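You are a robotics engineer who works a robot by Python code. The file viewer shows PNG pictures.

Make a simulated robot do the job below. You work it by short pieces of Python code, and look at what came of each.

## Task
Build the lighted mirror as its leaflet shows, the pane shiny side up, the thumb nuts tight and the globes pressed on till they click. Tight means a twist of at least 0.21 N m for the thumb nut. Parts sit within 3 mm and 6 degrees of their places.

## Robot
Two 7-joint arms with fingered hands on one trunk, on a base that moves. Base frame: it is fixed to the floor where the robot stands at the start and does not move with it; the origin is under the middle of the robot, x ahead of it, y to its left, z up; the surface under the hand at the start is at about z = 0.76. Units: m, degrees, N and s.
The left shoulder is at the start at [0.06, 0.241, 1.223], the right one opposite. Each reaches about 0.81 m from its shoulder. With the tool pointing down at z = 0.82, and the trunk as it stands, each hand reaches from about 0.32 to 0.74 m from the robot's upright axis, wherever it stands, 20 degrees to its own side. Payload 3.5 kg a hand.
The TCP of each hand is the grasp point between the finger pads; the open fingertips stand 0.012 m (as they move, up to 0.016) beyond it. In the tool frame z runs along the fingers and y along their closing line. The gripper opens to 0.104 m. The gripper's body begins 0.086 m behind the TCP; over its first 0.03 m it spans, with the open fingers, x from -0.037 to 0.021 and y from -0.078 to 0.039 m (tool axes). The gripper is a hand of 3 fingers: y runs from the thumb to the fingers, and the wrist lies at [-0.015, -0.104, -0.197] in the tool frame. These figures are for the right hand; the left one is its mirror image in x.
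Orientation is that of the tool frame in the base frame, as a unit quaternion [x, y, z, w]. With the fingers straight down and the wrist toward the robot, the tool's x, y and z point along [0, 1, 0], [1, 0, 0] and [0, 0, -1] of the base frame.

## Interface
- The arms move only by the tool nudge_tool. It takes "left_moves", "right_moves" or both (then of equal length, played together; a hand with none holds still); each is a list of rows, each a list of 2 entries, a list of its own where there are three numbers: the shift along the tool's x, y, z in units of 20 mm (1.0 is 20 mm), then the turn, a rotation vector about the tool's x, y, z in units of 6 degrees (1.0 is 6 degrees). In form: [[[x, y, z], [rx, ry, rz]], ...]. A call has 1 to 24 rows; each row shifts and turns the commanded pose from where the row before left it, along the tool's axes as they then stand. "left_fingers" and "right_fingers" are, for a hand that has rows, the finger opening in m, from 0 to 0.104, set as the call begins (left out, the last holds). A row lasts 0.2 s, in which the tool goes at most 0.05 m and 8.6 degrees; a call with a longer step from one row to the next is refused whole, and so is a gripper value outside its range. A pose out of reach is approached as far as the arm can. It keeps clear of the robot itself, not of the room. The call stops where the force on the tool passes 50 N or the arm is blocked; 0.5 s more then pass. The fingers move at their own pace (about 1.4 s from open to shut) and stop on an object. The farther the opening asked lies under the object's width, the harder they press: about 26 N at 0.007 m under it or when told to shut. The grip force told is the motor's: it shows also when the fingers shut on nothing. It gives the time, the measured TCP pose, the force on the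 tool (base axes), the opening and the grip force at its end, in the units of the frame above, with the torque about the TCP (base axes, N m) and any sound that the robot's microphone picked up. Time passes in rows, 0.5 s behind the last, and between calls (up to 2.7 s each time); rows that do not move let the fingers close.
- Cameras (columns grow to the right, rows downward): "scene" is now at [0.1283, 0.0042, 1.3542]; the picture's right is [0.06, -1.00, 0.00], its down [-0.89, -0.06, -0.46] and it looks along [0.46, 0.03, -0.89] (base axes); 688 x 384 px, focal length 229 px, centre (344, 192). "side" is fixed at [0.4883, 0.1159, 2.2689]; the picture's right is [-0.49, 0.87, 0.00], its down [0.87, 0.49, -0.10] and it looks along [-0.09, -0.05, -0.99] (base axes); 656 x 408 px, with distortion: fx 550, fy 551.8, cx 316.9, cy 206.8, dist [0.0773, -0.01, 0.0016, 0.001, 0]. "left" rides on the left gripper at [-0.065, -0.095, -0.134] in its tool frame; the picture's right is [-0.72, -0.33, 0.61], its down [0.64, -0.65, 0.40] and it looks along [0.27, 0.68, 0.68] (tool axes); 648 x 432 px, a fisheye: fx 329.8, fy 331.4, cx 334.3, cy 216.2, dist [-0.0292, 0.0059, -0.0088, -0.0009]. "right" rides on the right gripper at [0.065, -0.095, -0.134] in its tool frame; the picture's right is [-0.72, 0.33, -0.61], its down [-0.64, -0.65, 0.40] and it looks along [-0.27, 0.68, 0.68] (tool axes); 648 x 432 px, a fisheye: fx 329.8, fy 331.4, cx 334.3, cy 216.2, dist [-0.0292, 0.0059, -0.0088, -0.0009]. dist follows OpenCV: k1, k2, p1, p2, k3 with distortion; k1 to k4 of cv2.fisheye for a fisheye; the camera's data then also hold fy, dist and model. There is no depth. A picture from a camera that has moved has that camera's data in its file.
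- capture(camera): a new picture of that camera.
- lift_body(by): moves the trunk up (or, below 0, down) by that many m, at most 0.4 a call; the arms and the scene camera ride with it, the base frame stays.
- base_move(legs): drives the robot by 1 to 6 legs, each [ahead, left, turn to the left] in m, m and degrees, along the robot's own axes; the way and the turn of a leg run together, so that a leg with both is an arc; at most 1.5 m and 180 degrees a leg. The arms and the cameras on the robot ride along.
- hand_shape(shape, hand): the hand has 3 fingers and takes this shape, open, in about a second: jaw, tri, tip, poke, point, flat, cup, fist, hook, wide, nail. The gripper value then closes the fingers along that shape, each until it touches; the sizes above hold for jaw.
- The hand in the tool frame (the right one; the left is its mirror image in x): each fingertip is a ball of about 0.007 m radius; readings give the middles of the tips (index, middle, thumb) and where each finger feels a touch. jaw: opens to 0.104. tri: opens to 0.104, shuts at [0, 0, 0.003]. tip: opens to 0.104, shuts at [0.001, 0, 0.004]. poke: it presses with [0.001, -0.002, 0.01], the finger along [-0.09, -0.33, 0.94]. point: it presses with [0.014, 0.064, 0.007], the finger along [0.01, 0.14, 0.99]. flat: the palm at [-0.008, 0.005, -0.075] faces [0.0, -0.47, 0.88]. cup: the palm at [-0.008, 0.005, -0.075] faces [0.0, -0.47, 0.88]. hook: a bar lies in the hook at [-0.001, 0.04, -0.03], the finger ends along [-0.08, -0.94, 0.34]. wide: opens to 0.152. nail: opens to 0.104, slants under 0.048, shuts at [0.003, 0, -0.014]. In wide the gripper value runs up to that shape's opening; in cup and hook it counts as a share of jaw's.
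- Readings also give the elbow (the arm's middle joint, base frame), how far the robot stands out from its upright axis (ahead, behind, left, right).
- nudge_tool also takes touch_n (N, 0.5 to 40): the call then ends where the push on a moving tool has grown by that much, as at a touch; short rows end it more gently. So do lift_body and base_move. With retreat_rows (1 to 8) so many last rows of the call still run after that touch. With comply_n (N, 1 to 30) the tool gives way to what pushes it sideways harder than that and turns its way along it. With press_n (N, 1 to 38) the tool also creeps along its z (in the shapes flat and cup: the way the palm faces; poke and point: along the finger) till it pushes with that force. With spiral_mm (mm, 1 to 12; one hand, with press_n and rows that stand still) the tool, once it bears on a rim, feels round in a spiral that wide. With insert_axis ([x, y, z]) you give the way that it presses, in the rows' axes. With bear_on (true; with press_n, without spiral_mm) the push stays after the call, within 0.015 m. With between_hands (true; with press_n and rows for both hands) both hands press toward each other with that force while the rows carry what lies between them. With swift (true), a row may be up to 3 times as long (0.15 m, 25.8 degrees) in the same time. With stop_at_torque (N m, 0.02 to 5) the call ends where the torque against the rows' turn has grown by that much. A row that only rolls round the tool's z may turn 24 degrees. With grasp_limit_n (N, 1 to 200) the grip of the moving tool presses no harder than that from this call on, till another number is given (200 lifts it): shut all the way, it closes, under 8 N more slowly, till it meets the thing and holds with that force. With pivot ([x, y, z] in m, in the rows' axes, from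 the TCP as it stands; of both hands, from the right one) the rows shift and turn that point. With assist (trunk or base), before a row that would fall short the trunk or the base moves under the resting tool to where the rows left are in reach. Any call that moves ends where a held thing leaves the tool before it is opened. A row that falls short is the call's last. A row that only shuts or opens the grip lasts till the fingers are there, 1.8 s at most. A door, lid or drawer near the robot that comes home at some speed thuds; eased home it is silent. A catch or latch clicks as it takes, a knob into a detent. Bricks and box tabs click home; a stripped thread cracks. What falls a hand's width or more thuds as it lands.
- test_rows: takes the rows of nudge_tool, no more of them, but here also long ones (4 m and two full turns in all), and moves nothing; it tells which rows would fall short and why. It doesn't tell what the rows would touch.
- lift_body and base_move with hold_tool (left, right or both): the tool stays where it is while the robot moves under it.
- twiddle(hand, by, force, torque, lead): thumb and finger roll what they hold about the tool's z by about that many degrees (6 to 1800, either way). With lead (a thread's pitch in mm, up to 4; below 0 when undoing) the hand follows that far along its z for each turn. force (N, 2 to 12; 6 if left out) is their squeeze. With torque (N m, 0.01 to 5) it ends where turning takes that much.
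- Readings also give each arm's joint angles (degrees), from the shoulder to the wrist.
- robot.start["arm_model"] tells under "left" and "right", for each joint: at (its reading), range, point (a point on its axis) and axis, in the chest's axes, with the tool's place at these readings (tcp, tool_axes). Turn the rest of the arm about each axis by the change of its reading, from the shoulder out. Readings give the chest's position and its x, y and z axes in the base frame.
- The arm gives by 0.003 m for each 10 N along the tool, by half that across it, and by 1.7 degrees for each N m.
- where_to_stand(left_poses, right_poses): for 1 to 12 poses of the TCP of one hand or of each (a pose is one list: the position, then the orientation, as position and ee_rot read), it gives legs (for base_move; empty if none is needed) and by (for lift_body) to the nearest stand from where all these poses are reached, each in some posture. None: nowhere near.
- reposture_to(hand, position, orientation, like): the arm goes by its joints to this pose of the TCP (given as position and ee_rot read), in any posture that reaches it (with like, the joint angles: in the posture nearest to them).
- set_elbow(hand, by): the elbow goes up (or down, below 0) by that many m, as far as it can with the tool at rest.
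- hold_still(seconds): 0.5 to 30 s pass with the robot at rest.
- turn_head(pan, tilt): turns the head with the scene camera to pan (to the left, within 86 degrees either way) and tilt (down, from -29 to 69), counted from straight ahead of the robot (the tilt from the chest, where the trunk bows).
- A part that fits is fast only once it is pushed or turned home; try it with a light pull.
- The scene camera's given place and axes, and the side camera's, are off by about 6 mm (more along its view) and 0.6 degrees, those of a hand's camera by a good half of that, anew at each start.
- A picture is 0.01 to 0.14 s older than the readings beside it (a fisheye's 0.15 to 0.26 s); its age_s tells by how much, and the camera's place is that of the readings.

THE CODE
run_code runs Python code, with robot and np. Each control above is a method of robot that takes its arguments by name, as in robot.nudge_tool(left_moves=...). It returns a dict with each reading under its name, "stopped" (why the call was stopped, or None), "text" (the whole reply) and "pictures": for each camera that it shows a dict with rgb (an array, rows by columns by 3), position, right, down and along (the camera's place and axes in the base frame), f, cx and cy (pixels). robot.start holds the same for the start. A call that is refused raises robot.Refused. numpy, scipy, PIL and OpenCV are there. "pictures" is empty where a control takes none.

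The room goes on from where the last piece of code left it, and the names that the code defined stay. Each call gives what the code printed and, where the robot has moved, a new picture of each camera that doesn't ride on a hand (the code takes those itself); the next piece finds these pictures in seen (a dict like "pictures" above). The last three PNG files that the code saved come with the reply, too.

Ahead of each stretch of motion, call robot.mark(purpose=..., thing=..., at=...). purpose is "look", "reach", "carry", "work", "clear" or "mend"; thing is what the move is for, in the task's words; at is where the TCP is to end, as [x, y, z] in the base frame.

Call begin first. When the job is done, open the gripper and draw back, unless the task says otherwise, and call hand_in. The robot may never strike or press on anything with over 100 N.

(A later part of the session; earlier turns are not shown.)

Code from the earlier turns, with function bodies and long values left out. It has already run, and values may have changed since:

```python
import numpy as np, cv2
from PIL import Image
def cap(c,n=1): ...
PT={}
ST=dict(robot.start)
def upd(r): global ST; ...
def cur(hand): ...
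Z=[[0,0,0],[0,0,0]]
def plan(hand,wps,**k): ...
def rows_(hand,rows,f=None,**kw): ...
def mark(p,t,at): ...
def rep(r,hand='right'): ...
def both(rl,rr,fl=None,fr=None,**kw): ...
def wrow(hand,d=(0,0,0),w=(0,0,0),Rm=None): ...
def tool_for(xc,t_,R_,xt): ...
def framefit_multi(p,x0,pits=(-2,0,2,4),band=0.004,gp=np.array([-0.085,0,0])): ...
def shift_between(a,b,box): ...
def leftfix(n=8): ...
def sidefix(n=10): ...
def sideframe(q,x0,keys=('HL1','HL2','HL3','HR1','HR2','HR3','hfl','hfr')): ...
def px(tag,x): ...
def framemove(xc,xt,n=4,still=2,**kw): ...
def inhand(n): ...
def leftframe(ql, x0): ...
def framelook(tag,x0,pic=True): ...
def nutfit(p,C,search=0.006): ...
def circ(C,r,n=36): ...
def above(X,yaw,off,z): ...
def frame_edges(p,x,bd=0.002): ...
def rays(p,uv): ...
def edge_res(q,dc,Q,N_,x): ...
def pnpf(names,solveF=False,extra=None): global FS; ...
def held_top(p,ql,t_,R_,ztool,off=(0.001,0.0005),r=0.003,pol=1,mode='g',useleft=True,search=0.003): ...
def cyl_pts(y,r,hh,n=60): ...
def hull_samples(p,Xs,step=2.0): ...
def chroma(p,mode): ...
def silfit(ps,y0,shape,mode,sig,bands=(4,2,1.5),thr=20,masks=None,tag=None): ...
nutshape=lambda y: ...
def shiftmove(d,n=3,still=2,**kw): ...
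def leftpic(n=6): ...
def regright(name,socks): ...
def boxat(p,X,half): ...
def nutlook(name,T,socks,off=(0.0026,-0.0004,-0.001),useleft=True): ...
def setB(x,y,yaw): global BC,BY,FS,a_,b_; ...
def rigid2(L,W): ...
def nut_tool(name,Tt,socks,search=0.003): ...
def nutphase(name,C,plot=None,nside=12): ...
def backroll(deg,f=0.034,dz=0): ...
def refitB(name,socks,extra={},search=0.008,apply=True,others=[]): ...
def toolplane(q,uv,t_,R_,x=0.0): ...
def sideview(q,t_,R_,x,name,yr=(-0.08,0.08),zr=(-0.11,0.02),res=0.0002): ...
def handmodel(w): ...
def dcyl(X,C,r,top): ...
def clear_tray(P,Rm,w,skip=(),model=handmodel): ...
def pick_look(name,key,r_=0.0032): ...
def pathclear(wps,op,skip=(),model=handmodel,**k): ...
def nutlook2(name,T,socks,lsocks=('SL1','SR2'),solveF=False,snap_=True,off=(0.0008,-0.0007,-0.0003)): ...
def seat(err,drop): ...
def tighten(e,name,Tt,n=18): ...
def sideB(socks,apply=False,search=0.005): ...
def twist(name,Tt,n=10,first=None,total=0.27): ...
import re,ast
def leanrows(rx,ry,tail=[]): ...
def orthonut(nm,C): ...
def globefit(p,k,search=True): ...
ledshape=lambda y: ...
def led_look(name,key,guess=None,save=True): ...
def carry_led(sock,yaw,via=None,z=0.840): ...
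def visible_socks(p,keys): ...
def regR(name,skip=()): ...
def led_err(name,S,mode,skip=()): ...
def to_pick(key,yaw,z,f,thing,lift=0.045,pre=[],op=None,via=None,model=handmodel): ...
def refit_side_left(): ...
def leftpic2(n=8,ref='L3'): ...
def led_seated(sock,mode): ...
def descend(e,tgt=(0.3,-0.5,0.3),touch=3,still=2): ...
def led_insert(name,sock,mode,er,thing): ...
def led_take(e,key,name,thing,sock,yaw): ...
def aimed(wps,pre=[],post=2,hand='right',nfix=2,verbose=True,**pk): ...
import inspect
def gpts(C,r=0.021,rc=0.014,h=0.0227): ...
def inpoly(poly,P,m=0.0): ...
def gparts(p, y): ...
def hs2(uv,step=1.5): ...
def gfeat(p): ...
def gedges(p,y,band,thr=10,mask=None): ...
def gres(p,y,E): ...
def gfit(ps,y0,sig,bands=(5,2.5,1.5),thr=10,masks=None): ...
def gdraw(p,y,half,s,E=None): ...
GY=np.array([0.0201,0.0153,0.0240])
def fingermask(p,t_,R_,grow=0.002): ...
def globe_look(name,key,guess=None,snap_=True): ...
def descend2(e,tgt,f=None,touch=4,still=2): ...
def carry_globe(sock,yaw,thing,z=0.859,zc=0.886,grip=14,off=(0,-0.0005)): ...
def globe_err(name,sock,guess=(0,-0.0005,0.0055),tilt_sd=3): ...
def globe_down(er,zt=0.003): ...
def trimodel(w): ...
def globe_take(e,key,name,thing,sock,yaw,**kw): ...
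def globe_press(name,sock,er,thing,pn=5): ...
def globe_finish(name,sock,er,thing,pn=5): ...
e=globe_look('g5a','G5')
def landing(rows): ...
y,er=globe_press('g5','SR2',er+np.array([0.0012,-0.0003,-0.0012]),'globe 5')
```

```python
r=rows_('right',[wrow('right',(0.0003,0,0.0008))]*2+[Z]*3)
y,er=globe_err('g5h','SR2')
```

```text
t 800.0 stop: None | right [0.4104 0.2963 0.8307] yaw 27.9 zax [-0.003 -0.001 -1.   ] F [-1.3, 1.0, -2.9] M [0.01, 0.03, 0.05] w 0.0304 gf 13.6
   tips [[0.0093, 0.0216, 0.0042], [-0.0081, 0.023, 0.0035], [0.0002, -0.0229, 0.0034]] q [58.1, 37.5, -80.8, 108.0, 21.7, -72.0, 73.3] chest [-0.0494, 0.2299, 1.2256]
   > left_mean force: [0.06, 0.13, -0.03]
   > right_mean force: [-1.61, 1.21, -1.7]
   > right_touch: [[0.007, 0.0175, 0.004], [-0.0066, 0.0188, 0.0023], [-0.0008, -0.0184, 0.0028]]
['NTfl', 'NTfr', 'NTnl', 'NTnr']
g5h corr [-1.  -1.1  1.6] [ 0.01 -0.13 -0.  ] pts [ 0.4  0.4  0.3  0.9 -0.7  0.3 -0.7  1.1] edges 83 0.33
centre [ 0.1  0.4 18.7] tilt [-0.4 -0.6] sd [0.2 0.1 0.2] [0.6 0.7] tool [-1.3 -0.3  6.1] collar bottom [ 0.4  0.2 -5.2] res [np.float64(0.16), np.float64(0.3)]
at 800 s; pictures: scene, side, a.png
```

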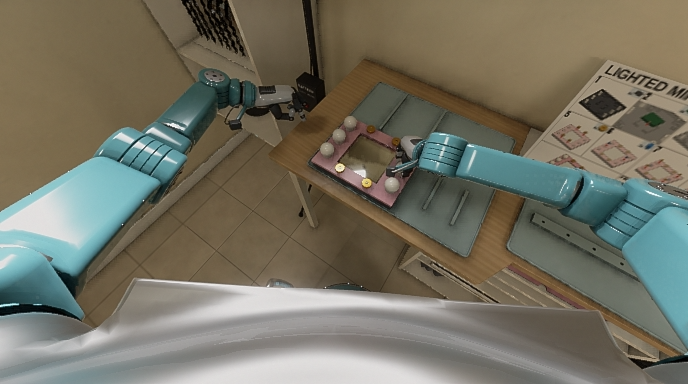

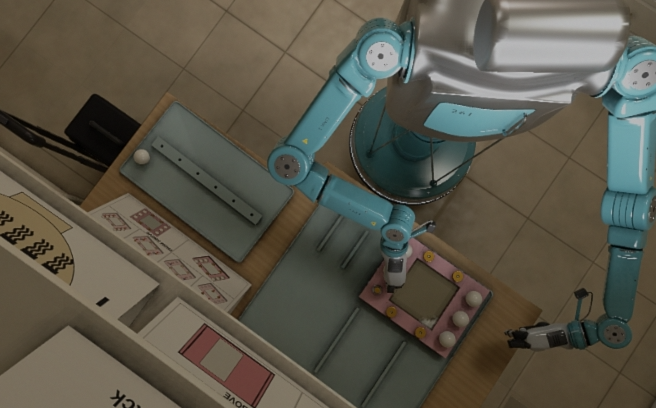

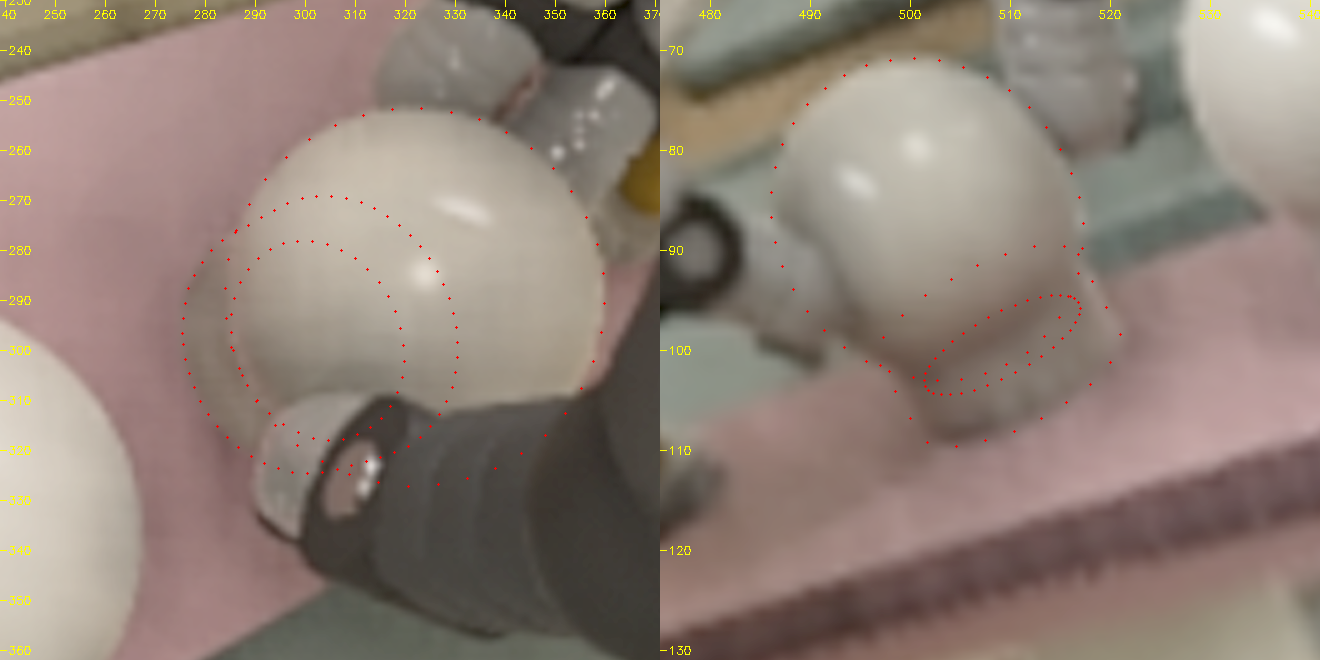

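```python
PT['G6'][:2]+=[0.0005,0.002]
r=to_pick('G6',-55,0.824,0.054,'globe 6',pre=[Z,Z],model=trimodel)
e=globe_look('g6a','G6')
```

```text
clear ((41.0, 'rack', 'th'), [0.477, -0.433, 0.824])
aim error [-0.1 -0.1 -1. ] 22
t 806.0 stop: None | right [ 0.4771 -0.431   0.8249] yaw -55.1 zax [-0.004  0.011 -1.   ] F [-0.1, 0.3, 0.4] M [-0.01, 0.0, 0.01] w 0.0534 gf 0.0
   tips [[0.0084, 0.0342, 0.0044], [-0.0079, 0.0341, 0.0037], [-0.0002, -0.0351, 0.0028]] q [35.4, 88.9, -81.9, 55.1, 76.7, -23.9, 73.3] chest [-0.0496, 0.2299, 1.2252]
   > left_mean force: [-0.27, 0.28, 0.06]
   > right_mean force: [-0.02, 0.15, -0.32]
G6 [ 0.4765 -0.4312  0.7902] tool [-2.1  0.7 33.9] sd [0.1 0.4 0.5] n 75 37 res 0.13
at 806 s; pictures: scene, side, a.png
```

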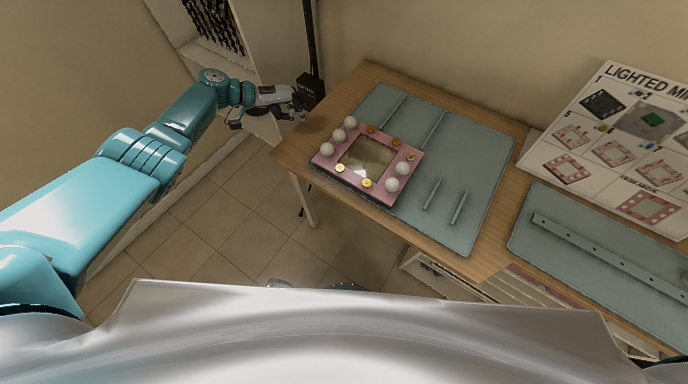

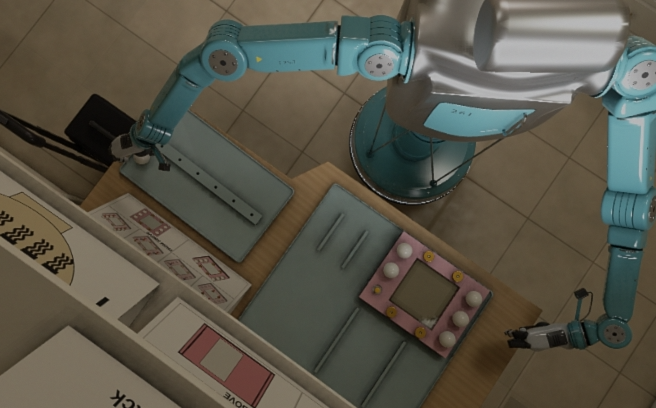

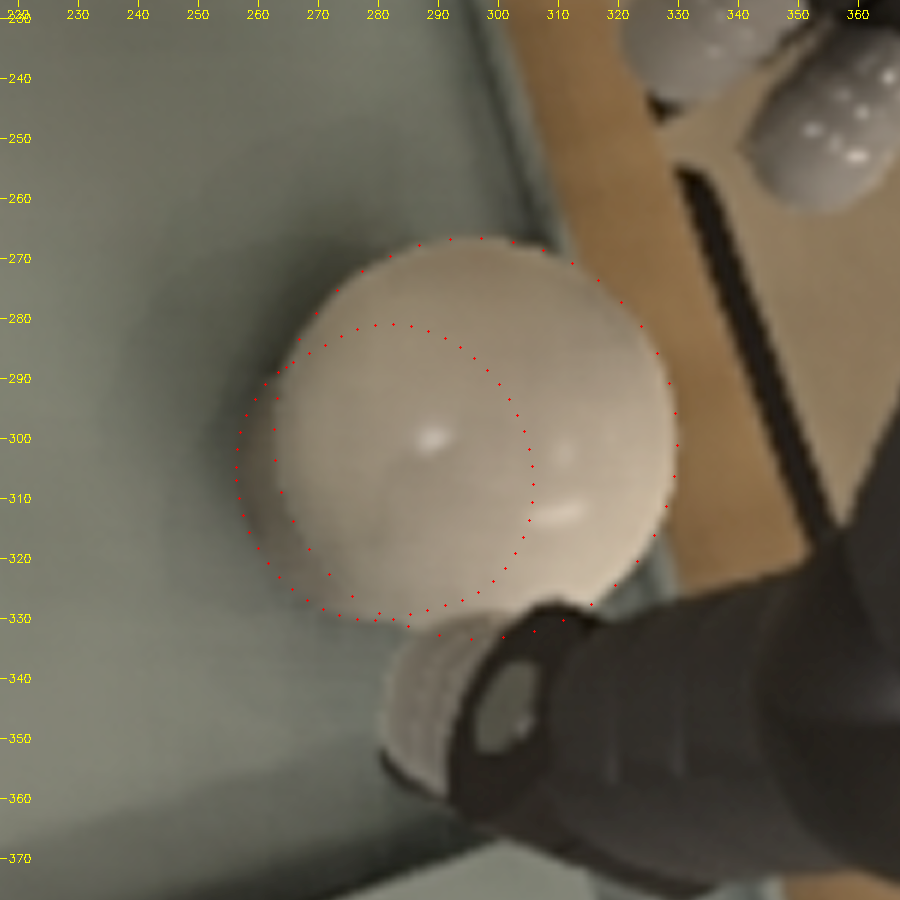

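```python
y,er=globe_take(e,'G6','g6','globe 6','SR3',28,zc=0.882)
print(np.round(landing([wrow('right',(0,0,-0.022))])*1e3,1))
```

```text
t 807.7 stop: None | right [ 0.4737 -0.4359  0.7955] yaw -55.1 zax [-0.003  0.01  -1.   ] F [0.1, -0.2, 0.0] M [0.0, 0.02, 0.04] w 0.0534 gf 0.1
   tips [[0.0084, 0.0342, 0.0044], [-0.0079, 0.0341, 0.0037], [-0.0002, -0.0351, 0.0028]] q [33.2, 83.2, -82.6, 47.3, 81.7, -20.6, 69.1] chest [-0.0495, 0.2299, 1.2252]
   > left_mean force: [-0.16, 0.1, -0.46]
   > right_mean force: [0.13, 0.02, -0.35]
G6 [ 0.476  -0.4314  0.7908] tool [ 1.4 -1.6  4.7] sd [0.1 0.3 0.4] n 82 43 res 0.13
t 808.6 stop: None | right [ 0.4759 -0.4326  0.7956] yaw -55.1 zax [-0.003  0.01  -1.   ] F [0.3, 0.2, -0.6] M [0.04, -0.04, 0.0] w 0.0351 gf 6.8
   tips [[0.0085, 0.0238, 0.0035], [-0.0079, 0.0244, 0.0034], [0.0003, -0.0235, 0.0031]] q [33.5, 83.5, -82.6, 48.2, 80.1, -21.0, 70.7] chest [-0.0494, 0.2298, 1.2252]
   > left_mean force: [-0.01, -0.13, -0.31]
   > right_mean force: [0.02, -0.35, -0.03]
   > right_touch: [[0.0083, 0.0191, 0.0043], [-0.0063, 0.0195, 0.0029], [0.0007, -0.018, 0.0032]]
G6 [ 0.4763 -0.4313  0.79  ] tool [ 0.1 -0.2  5.2] sd [0.1 0.5 0.5] n 65 35 res 0.13
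aim error [-0.6 -0.9 -3. ] 19
t 812.9 stop: None | right [0.4753 0.2886 0.8586] yaw 27.9 zax [ 0.002 -0.008 -1.   ] F [0.6, 0.1, -0.3] M [-0.04, -0.03, 0.02] w 0.0317 gf 14.1
   tips [[0.0086, 0.0225, 0.0036], [-0.0091, 0.022, 0.0036], [-0.0006, -0.0227, 0.0029]] q [61.3, 38.2, -74.9, 99.7, 29.6, -67.7, 62.4] chest [-0.0495, 0.2297, 1.2255]
   > left_mean force: [-0.23, 0.04, -0.2]
   > right_mean force: [-0.13, 0.23, -0.36]
   > right_touch: [[0.0082, 0.0191, 0.0041], [-0.0069, 0.0185, 0.0036], [0.001, -0.018, 0.0032]]
['NTfl', 'NTfr']
g6d corr [-0.9 -1.9 -0.2] [-0.25 -0.19  0.13] pts [0.1 0.7 0.6 0.9] edges 70 0.48
centre [ 0.7  1.1 47.6] tilt [-1.1  0.3] sd [0.2 0.1 0.3] [0.5 0.8] tool [ 0.4 -1.   4.3] collar bottom [ 0.6  0.6 23.6] res [np.float64(0.11), np.float64(0.5)]
[ -0.9   2.4 -21.9]
at 813 s; pictures: scene, side, a.png
```

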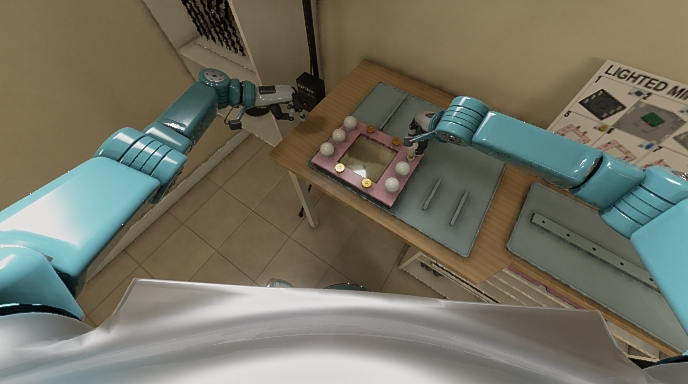

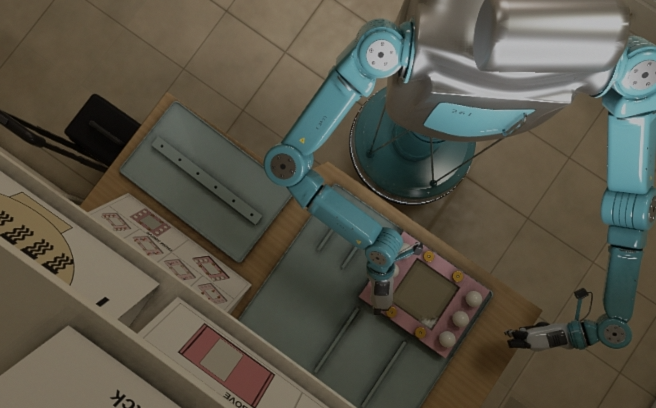

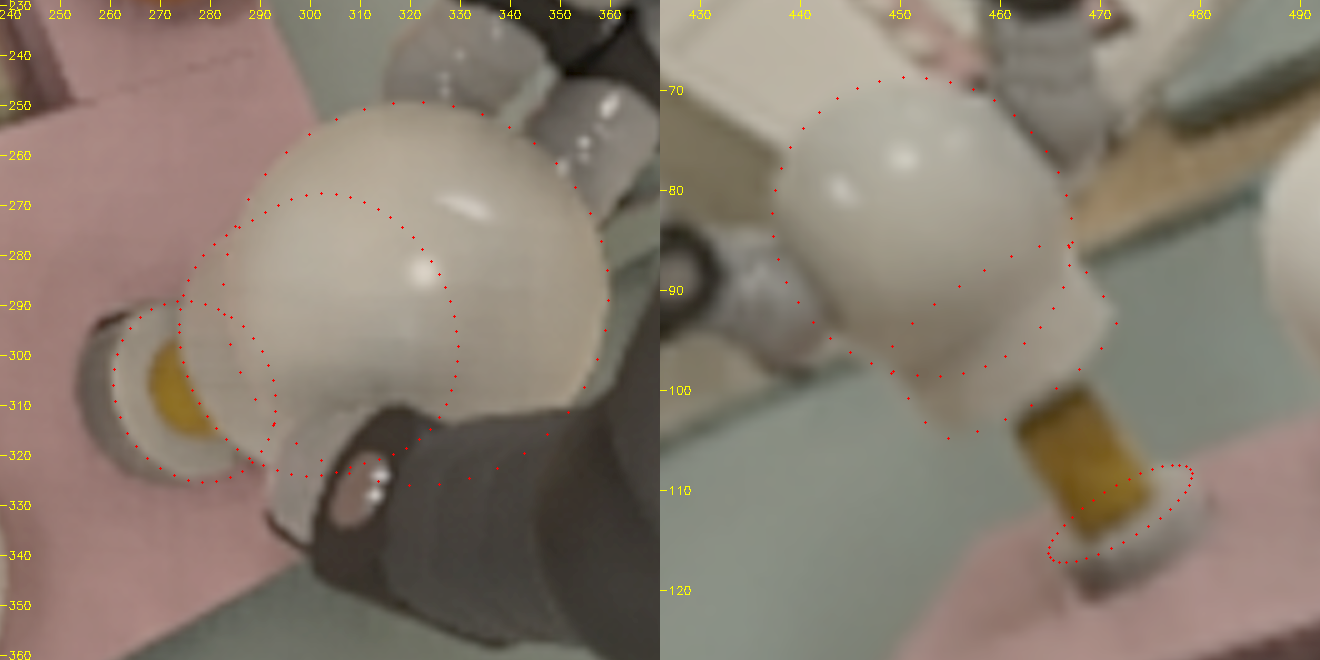

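```python
S=PT['SR3'];mark('carry','globe 6',[S[0],S[1],0.837])
r=globe_down(er+np.array([-0.0005,0.0012,0]),0.0022);assert r['stopped'] is None
y,er=globe_err('g6e','SR3')
assert np.hypot(er[0],er[1])<0.0025 and er[2]>0.0005
mark('work','globe 6',[S[0],S[1],0.828])
r=rows_('right',[wrow('right',-np.array([er[0]-0.0003,er[1],0])*0.75)]+[Z]*9,press_n=5)
y,er=globe_err('g6f','SR3')
assert 'heard' in r['text'] and er[2]<-0.0045
r=rows_('right',[wrow('right',(0,0,0.0017))]*3+[Z]*3)
y,er=globe_err('g6g','SR3')
```

```text
t 814.4 stop: None | right [0.4736 0.2896 0.8356] yaw 27.7 zax [ 0.003 -0.007 -1.   ] F [0.0, 1.3, 0.2] M [0.01, 0.01, 0.01] w 0.0317 gf 14.2
   tips [[0.0086, 0.0225, 0.0036], [-0.0091, 0.022, 0.0036], [-0.0006, -0.0227, 0.0029]] q [59.2, 37.4, -75.4, 97.5, 27.3, -65.3, 63.0] chest [-0.0495, 0.2298, 1.2255]
   > left_mean force: [0.07, -0.01, -0.7]
   > right_mean force: [0.02, -0.24, -0.68]
   > right_touch: [[0.0086, 0.019, 0.0037], [-0.0065, 0.0185, 0.0032], [0.0001, -0.0175, 0.0032]]
['NTfl', 'NTfr']
g6e corr [ 0.  -1.7 -0.6] [-0.39 -0.11  0.08] pts [0.2 0.7 0.6 1.1] edges 62 0.48
centre [ 0.4  0.6 25.5] tilt [-1.5  1. ] sd [0.2 0.1 0.2] [0.5 0.8] tool [ 0.  -0.1  5.3] collar bottom [-0.1 -0.   1.4] res [np.float64(0.12), np.float64(0.31)]
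t 816.6 stop: None | right [0.4745 0.2899 0.8285] yaw 27.7 zax [ 0.005 -0.003 -1.   ] F [-2.5, -1.6, 4.3] M [0.03, 0.02, 0.0] w 0.0316 gf 14.6
   tips [[0.0086, 0.0225, 0.0036], [-0.0097, 0.0222, 0.003], [-0.0006, -0.0227, 0.0029]] q [58.3, 37.1, -75.5, 96.4, 26.4, -64.1, 63.1] chest [-0.0499, 0.2296, 1.2255]
   > left_mean force: [0.04, 0.03, -0.01]
   > right_mean force: [-0.85, -0.83, 2.98]
   > right_touch: [[0.0079, 0.0177, 0.004], [-0.0071, 0.0176, 0.0029], [0.0011, -0.0184, 0.0028]]
   > heard: snap
['NTfl', 'NTfr']
g6f corr [-0.4 -2.7 -1.6] [-0.24 -0.23  0.07] pts [0.1 0.5 0.5 1. ] edges 60 0.57
centre [-0.2  0.6 18.6] tilt [-0.1  0.1] sd [0.2 0.1 0.2] [0.5 0.8] tool [ 0.2 -0.9  4.3] collar bottom [-0.2  0.5 -5.2] res [np.float64(0.12), np.float64(0.3)]
t 817.9 stop: None | right [0.4745 0.2898 0.8291] yaw 27.7 zax [ 0.003 -0.007 -1.   ] F [-1.2, -0.7, -2.0] M [0.02, 0.0, 0.0] w 0.0311 gf 14.2
   tips [[0.0086, 0.0225, 0.0036], [-0.009, 0.0218, 0.0038], [0.0001, -0.0243, 0.0037]] q [58.4, 37.1, -75.4, 96.6, 26.6, -64.5, 63.0] chest [-0.0492, 0.2298, 1.2255]
   > left_mean force: [-0.1, -0.04, 0.11]
   > right_mean force: [-1.49, -0.88, -1.53]
   > right_touch: [[0.0077, 0.0181, 0.0041], [-0.0069, 0.0187, 0.0044], [0.0011, -0.0184, 0.0031]]
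['NTfr']
g6g corr [-0.5 -1.7 -0.8] [-0.22 -0.16  0.16] pts [0.7 1.5] edges 60 0.33
centre [-0.3  0.7 18.8] tilt [-0.4  0.5] sd [0.2 0.1 0.2] [0.5 0.8] tool [ 0.  -0.6  5.5] collar bottom [-0.5  0.5 -5.1] res [np.float64(0.12), np.float64(0.3)]
at 818 s; pictures: scene, side, a.png
```

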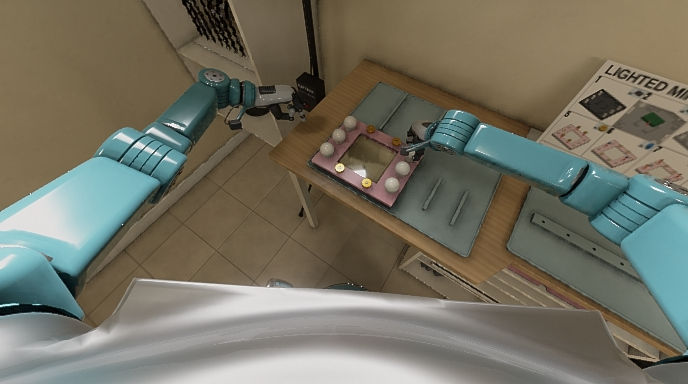

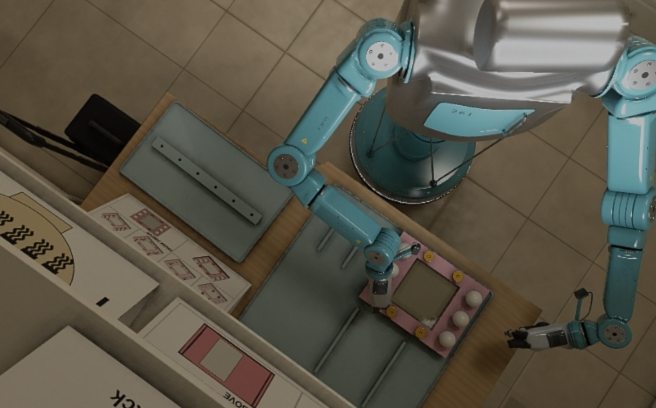

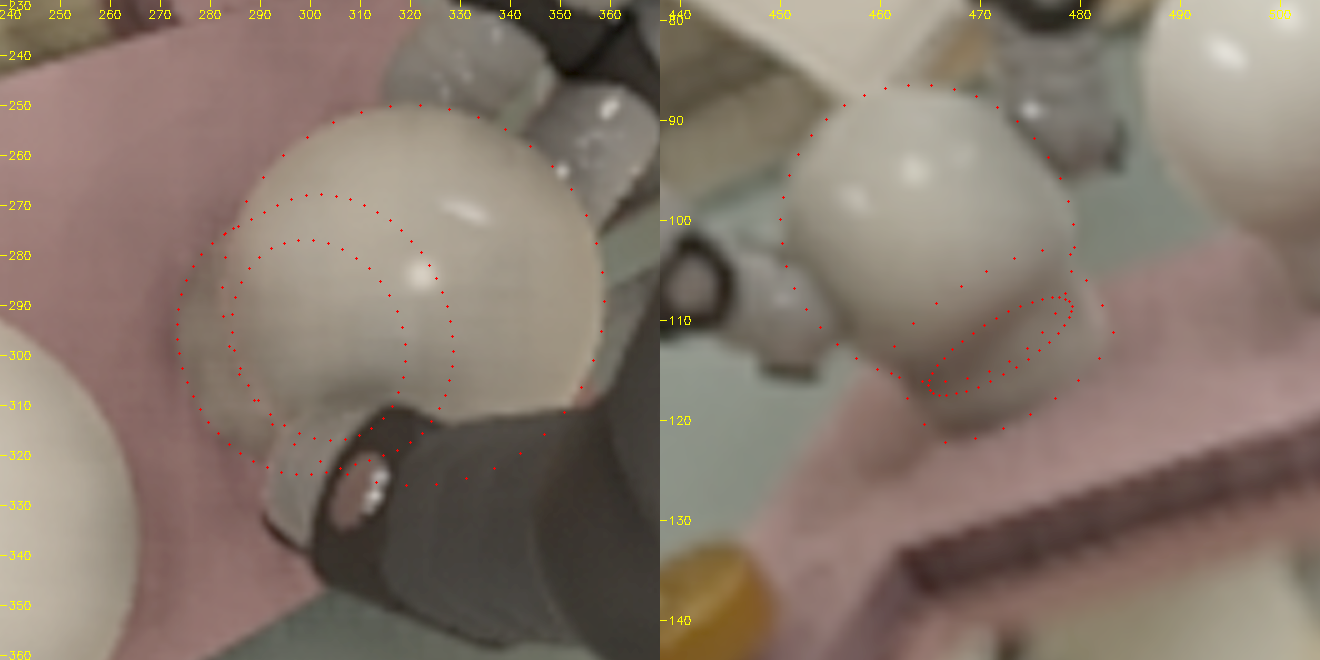

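```python
q=leftpic2();sp=sidefix(12)
for s_ in ['SL1','SL2','SL3','SR1','SR2']:
    S=PT[s_];y,sd,E=gfit([q,sp],np.r_[S+[0,0,0.0183],0,0,GY],[.002,.002,.002,3,3,.00003,.0001,.0002],bands=(3,1.5))
    print(s_,'centre',np.round((y[:3]-S)*1e3,1),'tilt',np.round(y[3:5],1))
Image.fromarray(q['rgb'].astype(np.uint8)[20:320,330:630]).resize((1050,1050),Image.LANCZOS).save('a.png')
pl,Rl=cur('left');print(pl,np.round(Rl,2),ST['left_joint angles'],ST['left_shape'],ST['left_grip_width'])
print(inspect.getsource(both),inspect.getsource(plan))
```

```text
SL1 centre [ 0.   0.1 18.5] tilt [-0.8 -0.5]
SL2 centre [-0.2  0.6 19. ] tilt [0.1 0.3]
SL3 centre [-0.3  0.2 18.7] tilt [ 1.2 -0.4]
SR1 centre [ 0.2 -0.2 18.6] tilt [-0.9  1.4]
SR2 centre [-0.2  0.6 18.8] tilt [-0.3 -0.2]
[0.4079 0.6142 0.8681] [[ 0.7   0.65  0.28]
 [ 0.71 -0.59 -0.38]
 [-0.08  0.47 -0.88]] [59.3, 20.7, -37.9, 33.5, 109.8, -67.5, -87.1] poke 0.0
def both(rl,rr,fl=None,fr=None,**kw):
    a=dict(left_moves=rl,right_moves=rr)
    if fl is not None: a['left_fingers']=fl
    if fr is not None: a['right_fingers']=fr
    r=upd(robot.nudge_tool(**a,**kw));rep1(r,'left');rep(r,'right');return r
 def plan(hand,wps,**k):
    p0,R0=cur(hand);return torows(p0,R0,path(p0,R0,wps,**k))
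at 818 s; pictures: a.png
```

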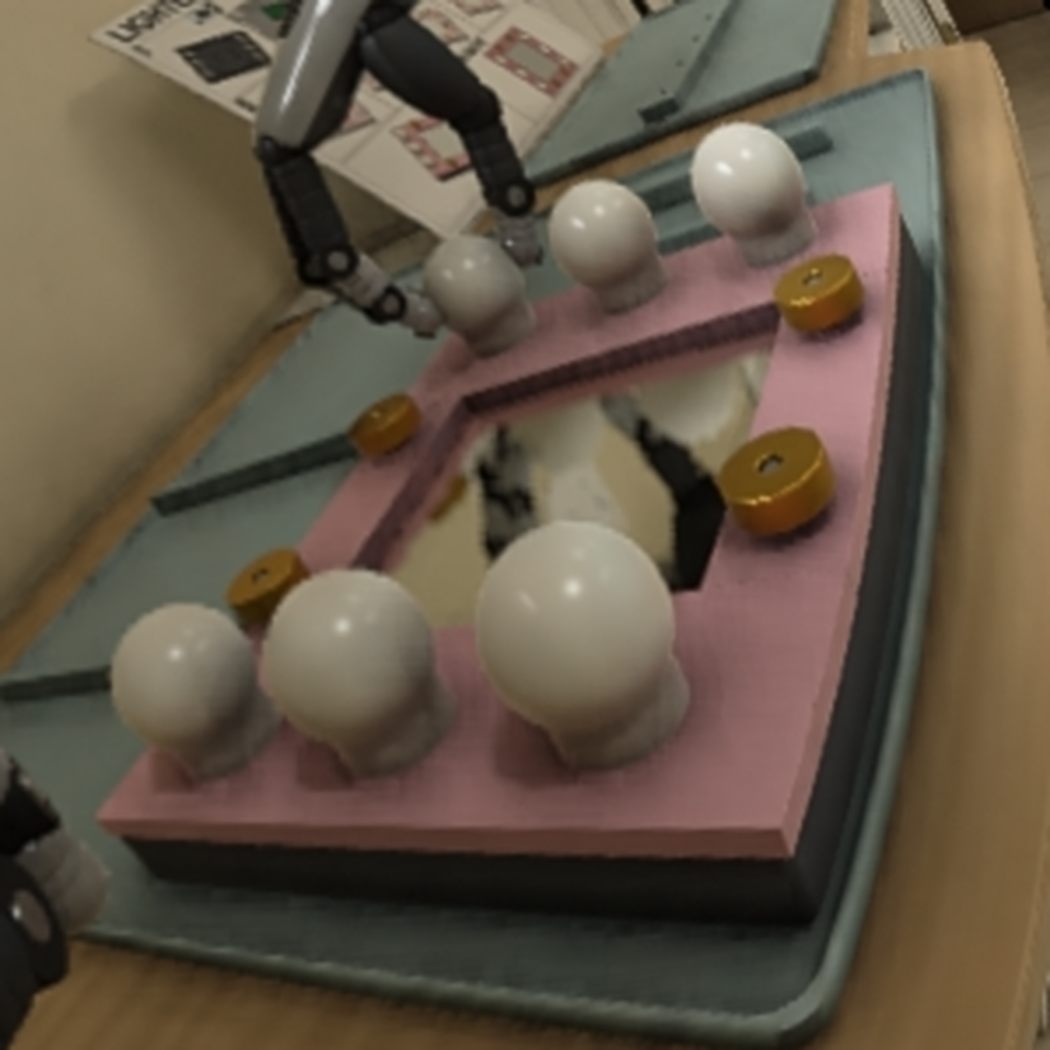

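```python
pr,Rr=cur('right');pl,Rl=cur('left')
PRend=np.array([0.41,0.13,0.92]);PLend=pl+[-0.075,0.0,0.055]
rr=[Z,Z]+plan('right',[(pr+[0,0,0.06],27),(PRend,10)],v=0.04,w=7,blend=0.03)
rl=plan('left',[(PLend,Rl)],v=0.04,w=7,n=len(rr))
t=robot.test_rows(left_moves=rl,right_moves=rr)['text'];print(len(rr),t[:300])
assert t.startswith('every')
mark('clear','lighted mirror',PRend.tolist())
r=both(rl+[Z],rr+[Z],fr=0.056)
sp=sidefix(12)
Image.fromarray(sp['rgb'].astype(np.uint8)[210:380,340:510]).resize((850,850),Image.LANCZOS).save('a.png')
Image.fromarray(cap('left',5)['rgb'].astype(np.uint8)).resize((1296,864),Image.LANCZOS).save('b.png')
for s_ in ['SL1','SL2','SL3','SR1','SR2','SR3']:
    S=PT[s_];y,sd,E=gfit([sp],np.r_[S+[0,0,0.0186],0,0,GY],[.003,.003,.0003,.3,.3,.00003,.0001,.0002],bands=(3,1.5))
    print(s_,'centre',np.round((y[:3]-S)*1e3,1))
```

```text
10 every row is in reach
left fingertips at the last pose, as now bent (base frame): [[0.332, 0.612, 0.921], [0.322, 0.642, 0.962], [0.314, 0.628, 0.958]]
right fingertips at the last pose, as now bent (base frame): [[0.432, 0.142, 0.918], [0.434, 0.124, 0.918], [0.387, 0.124, 0.919]]
left [0.3325 0.6138 0.9235] yaw -42.2 zax [ 0.281 -0.385 -0.879] F [0.4, -0.6, -0.2] M [0.01, -0.01, -0.01] w 0.0 tips [[-0.0022, 0.0013, 0.003], [0.0082, -0.0049, -0.0476], [-0.0058, -0.0027, -0.0411]] q [44.9, 40.0, -34.5, 74.5, 109.9, -62.2, -66.2]
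t 820.7 stop: None | right [0.4116 0.1266 0.9219] yaw 10.5 zax [ 0.004 -0.001 -1.   ] F [-0.7, -1.2, -0.6] M [0.0, 0.01, -0.01] w 0.0548 gf 0.1
   tips [[0.0093, 0.0353, 0.0032], [-0.0093, 0.0348, 0.0043], [-0.0004, -0.036, 0.0023]] q [53.9, 68.5, -67.5, 135.6, 30.5, -81.7, 81.8] chest [-0.0483, 0.2293, 1.2248]
SL1 centre [-0.2  0.7 18.6]
SL2 centre [-0.5  0.8 18.6]
SL3 centre [-0.5  1.  18.6]
SR1 centre [-0.   0.4 18.6]
SR2 centre [-0.3  0.6 18.6]
SR3 centre [-0.4  0.9 18.6]
at 821 s; pictures: scene, side, a.png, b.png
```

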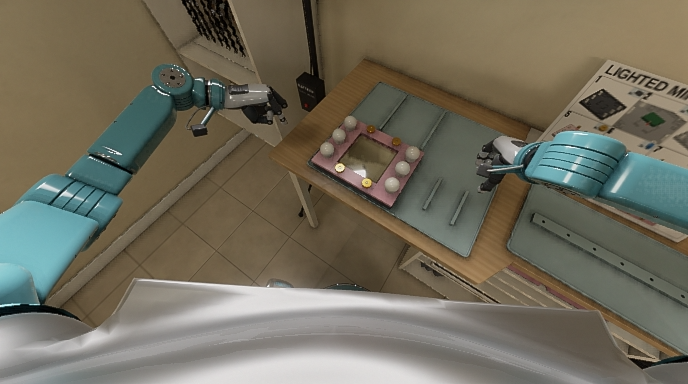

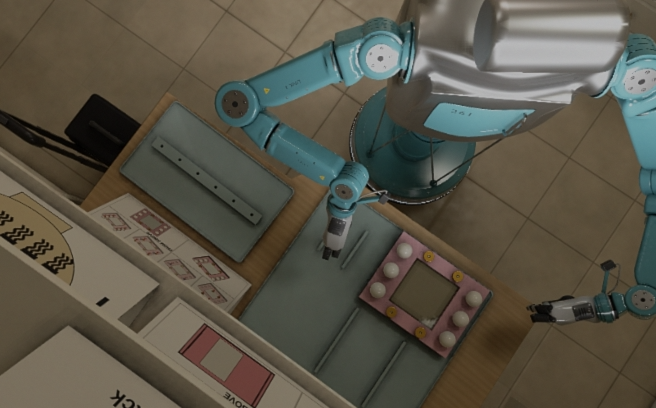

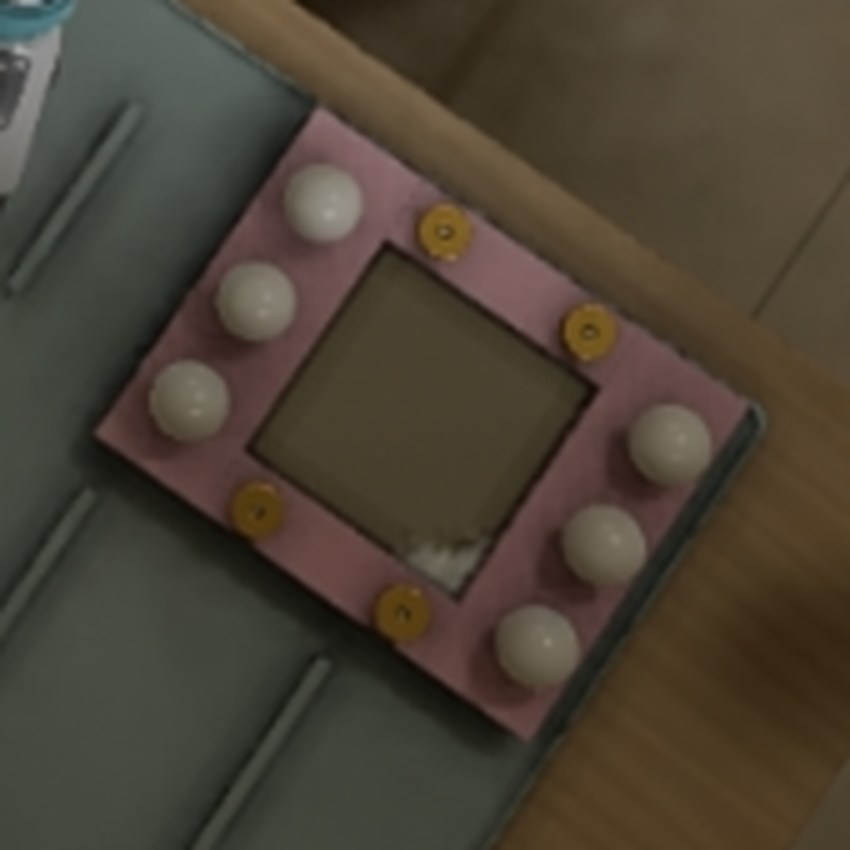

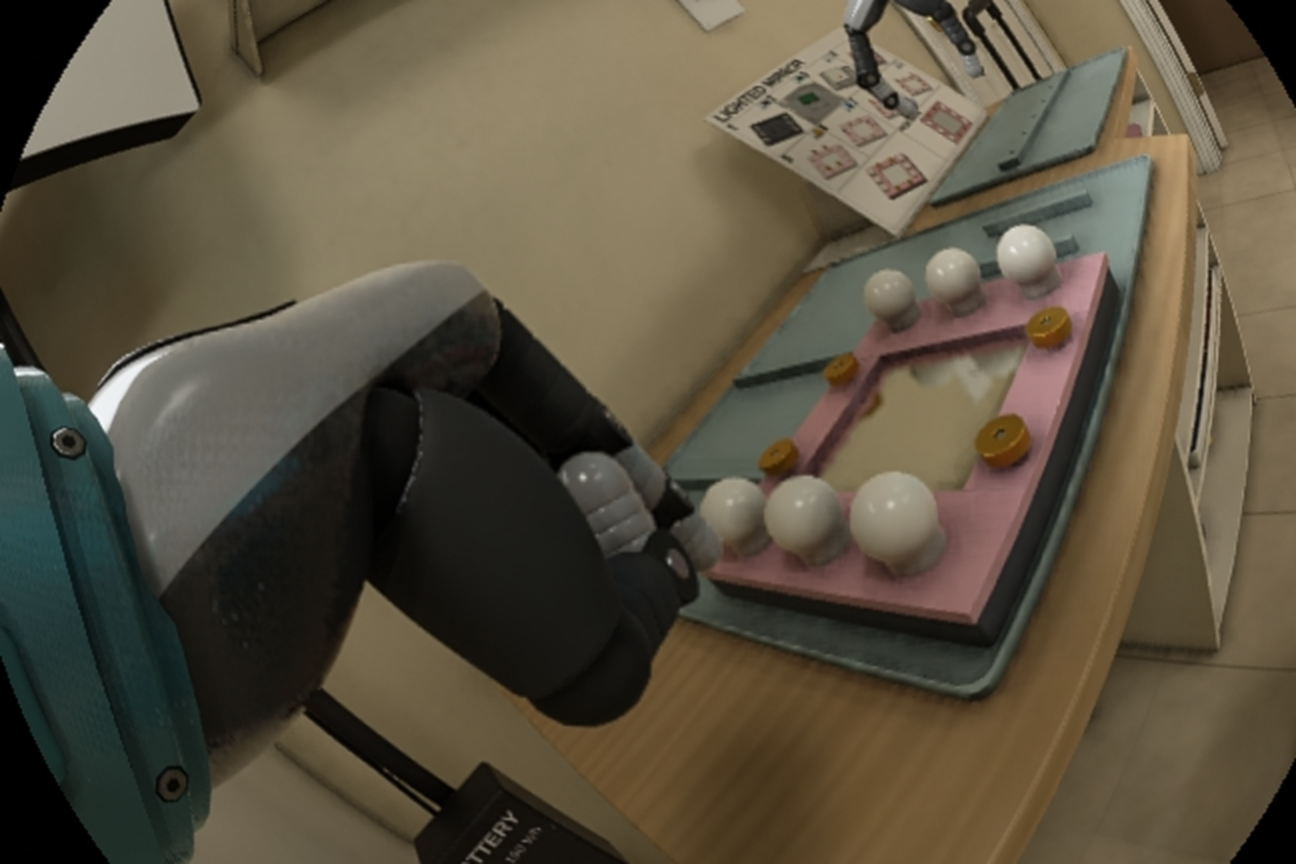

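```python
mark('clear','lighted mirror',cur('left')[0].tolist())
r=upd(robot.hand_shape(shape='jaw',hand='left'));rep(r,'left')
```

```text
t 821.6 stop: None | left [0.3325 0.614  0.9235] yaw -42.2 zax [ 0.283 -0.385 -0.879] F [0.2, -0.4, 0.3] M [0.0, -0.02, -0.03] w 0.094 gf 0.1
   tips [[-0.0049, 0.0566, 0.004], [0.0113, 0.0513, 0.0052], [-0.0005, -0.0548, 0.0027]] q [44.9, 40.1, -34.5, 74.5, 109.9, -62.2, -66.2] chest [-0.0482, 0.2293, 1.2248]
at 822 s; pictures: scene, side
```

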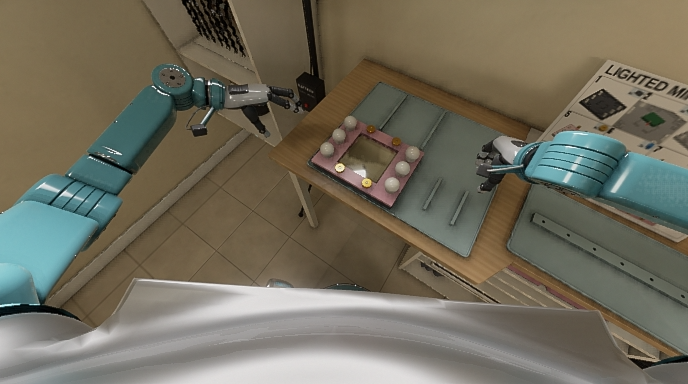

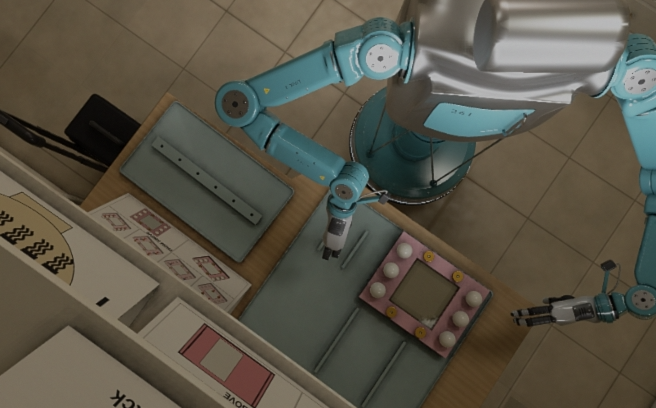

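Request:
hand_in()

```text
Handed in.
```

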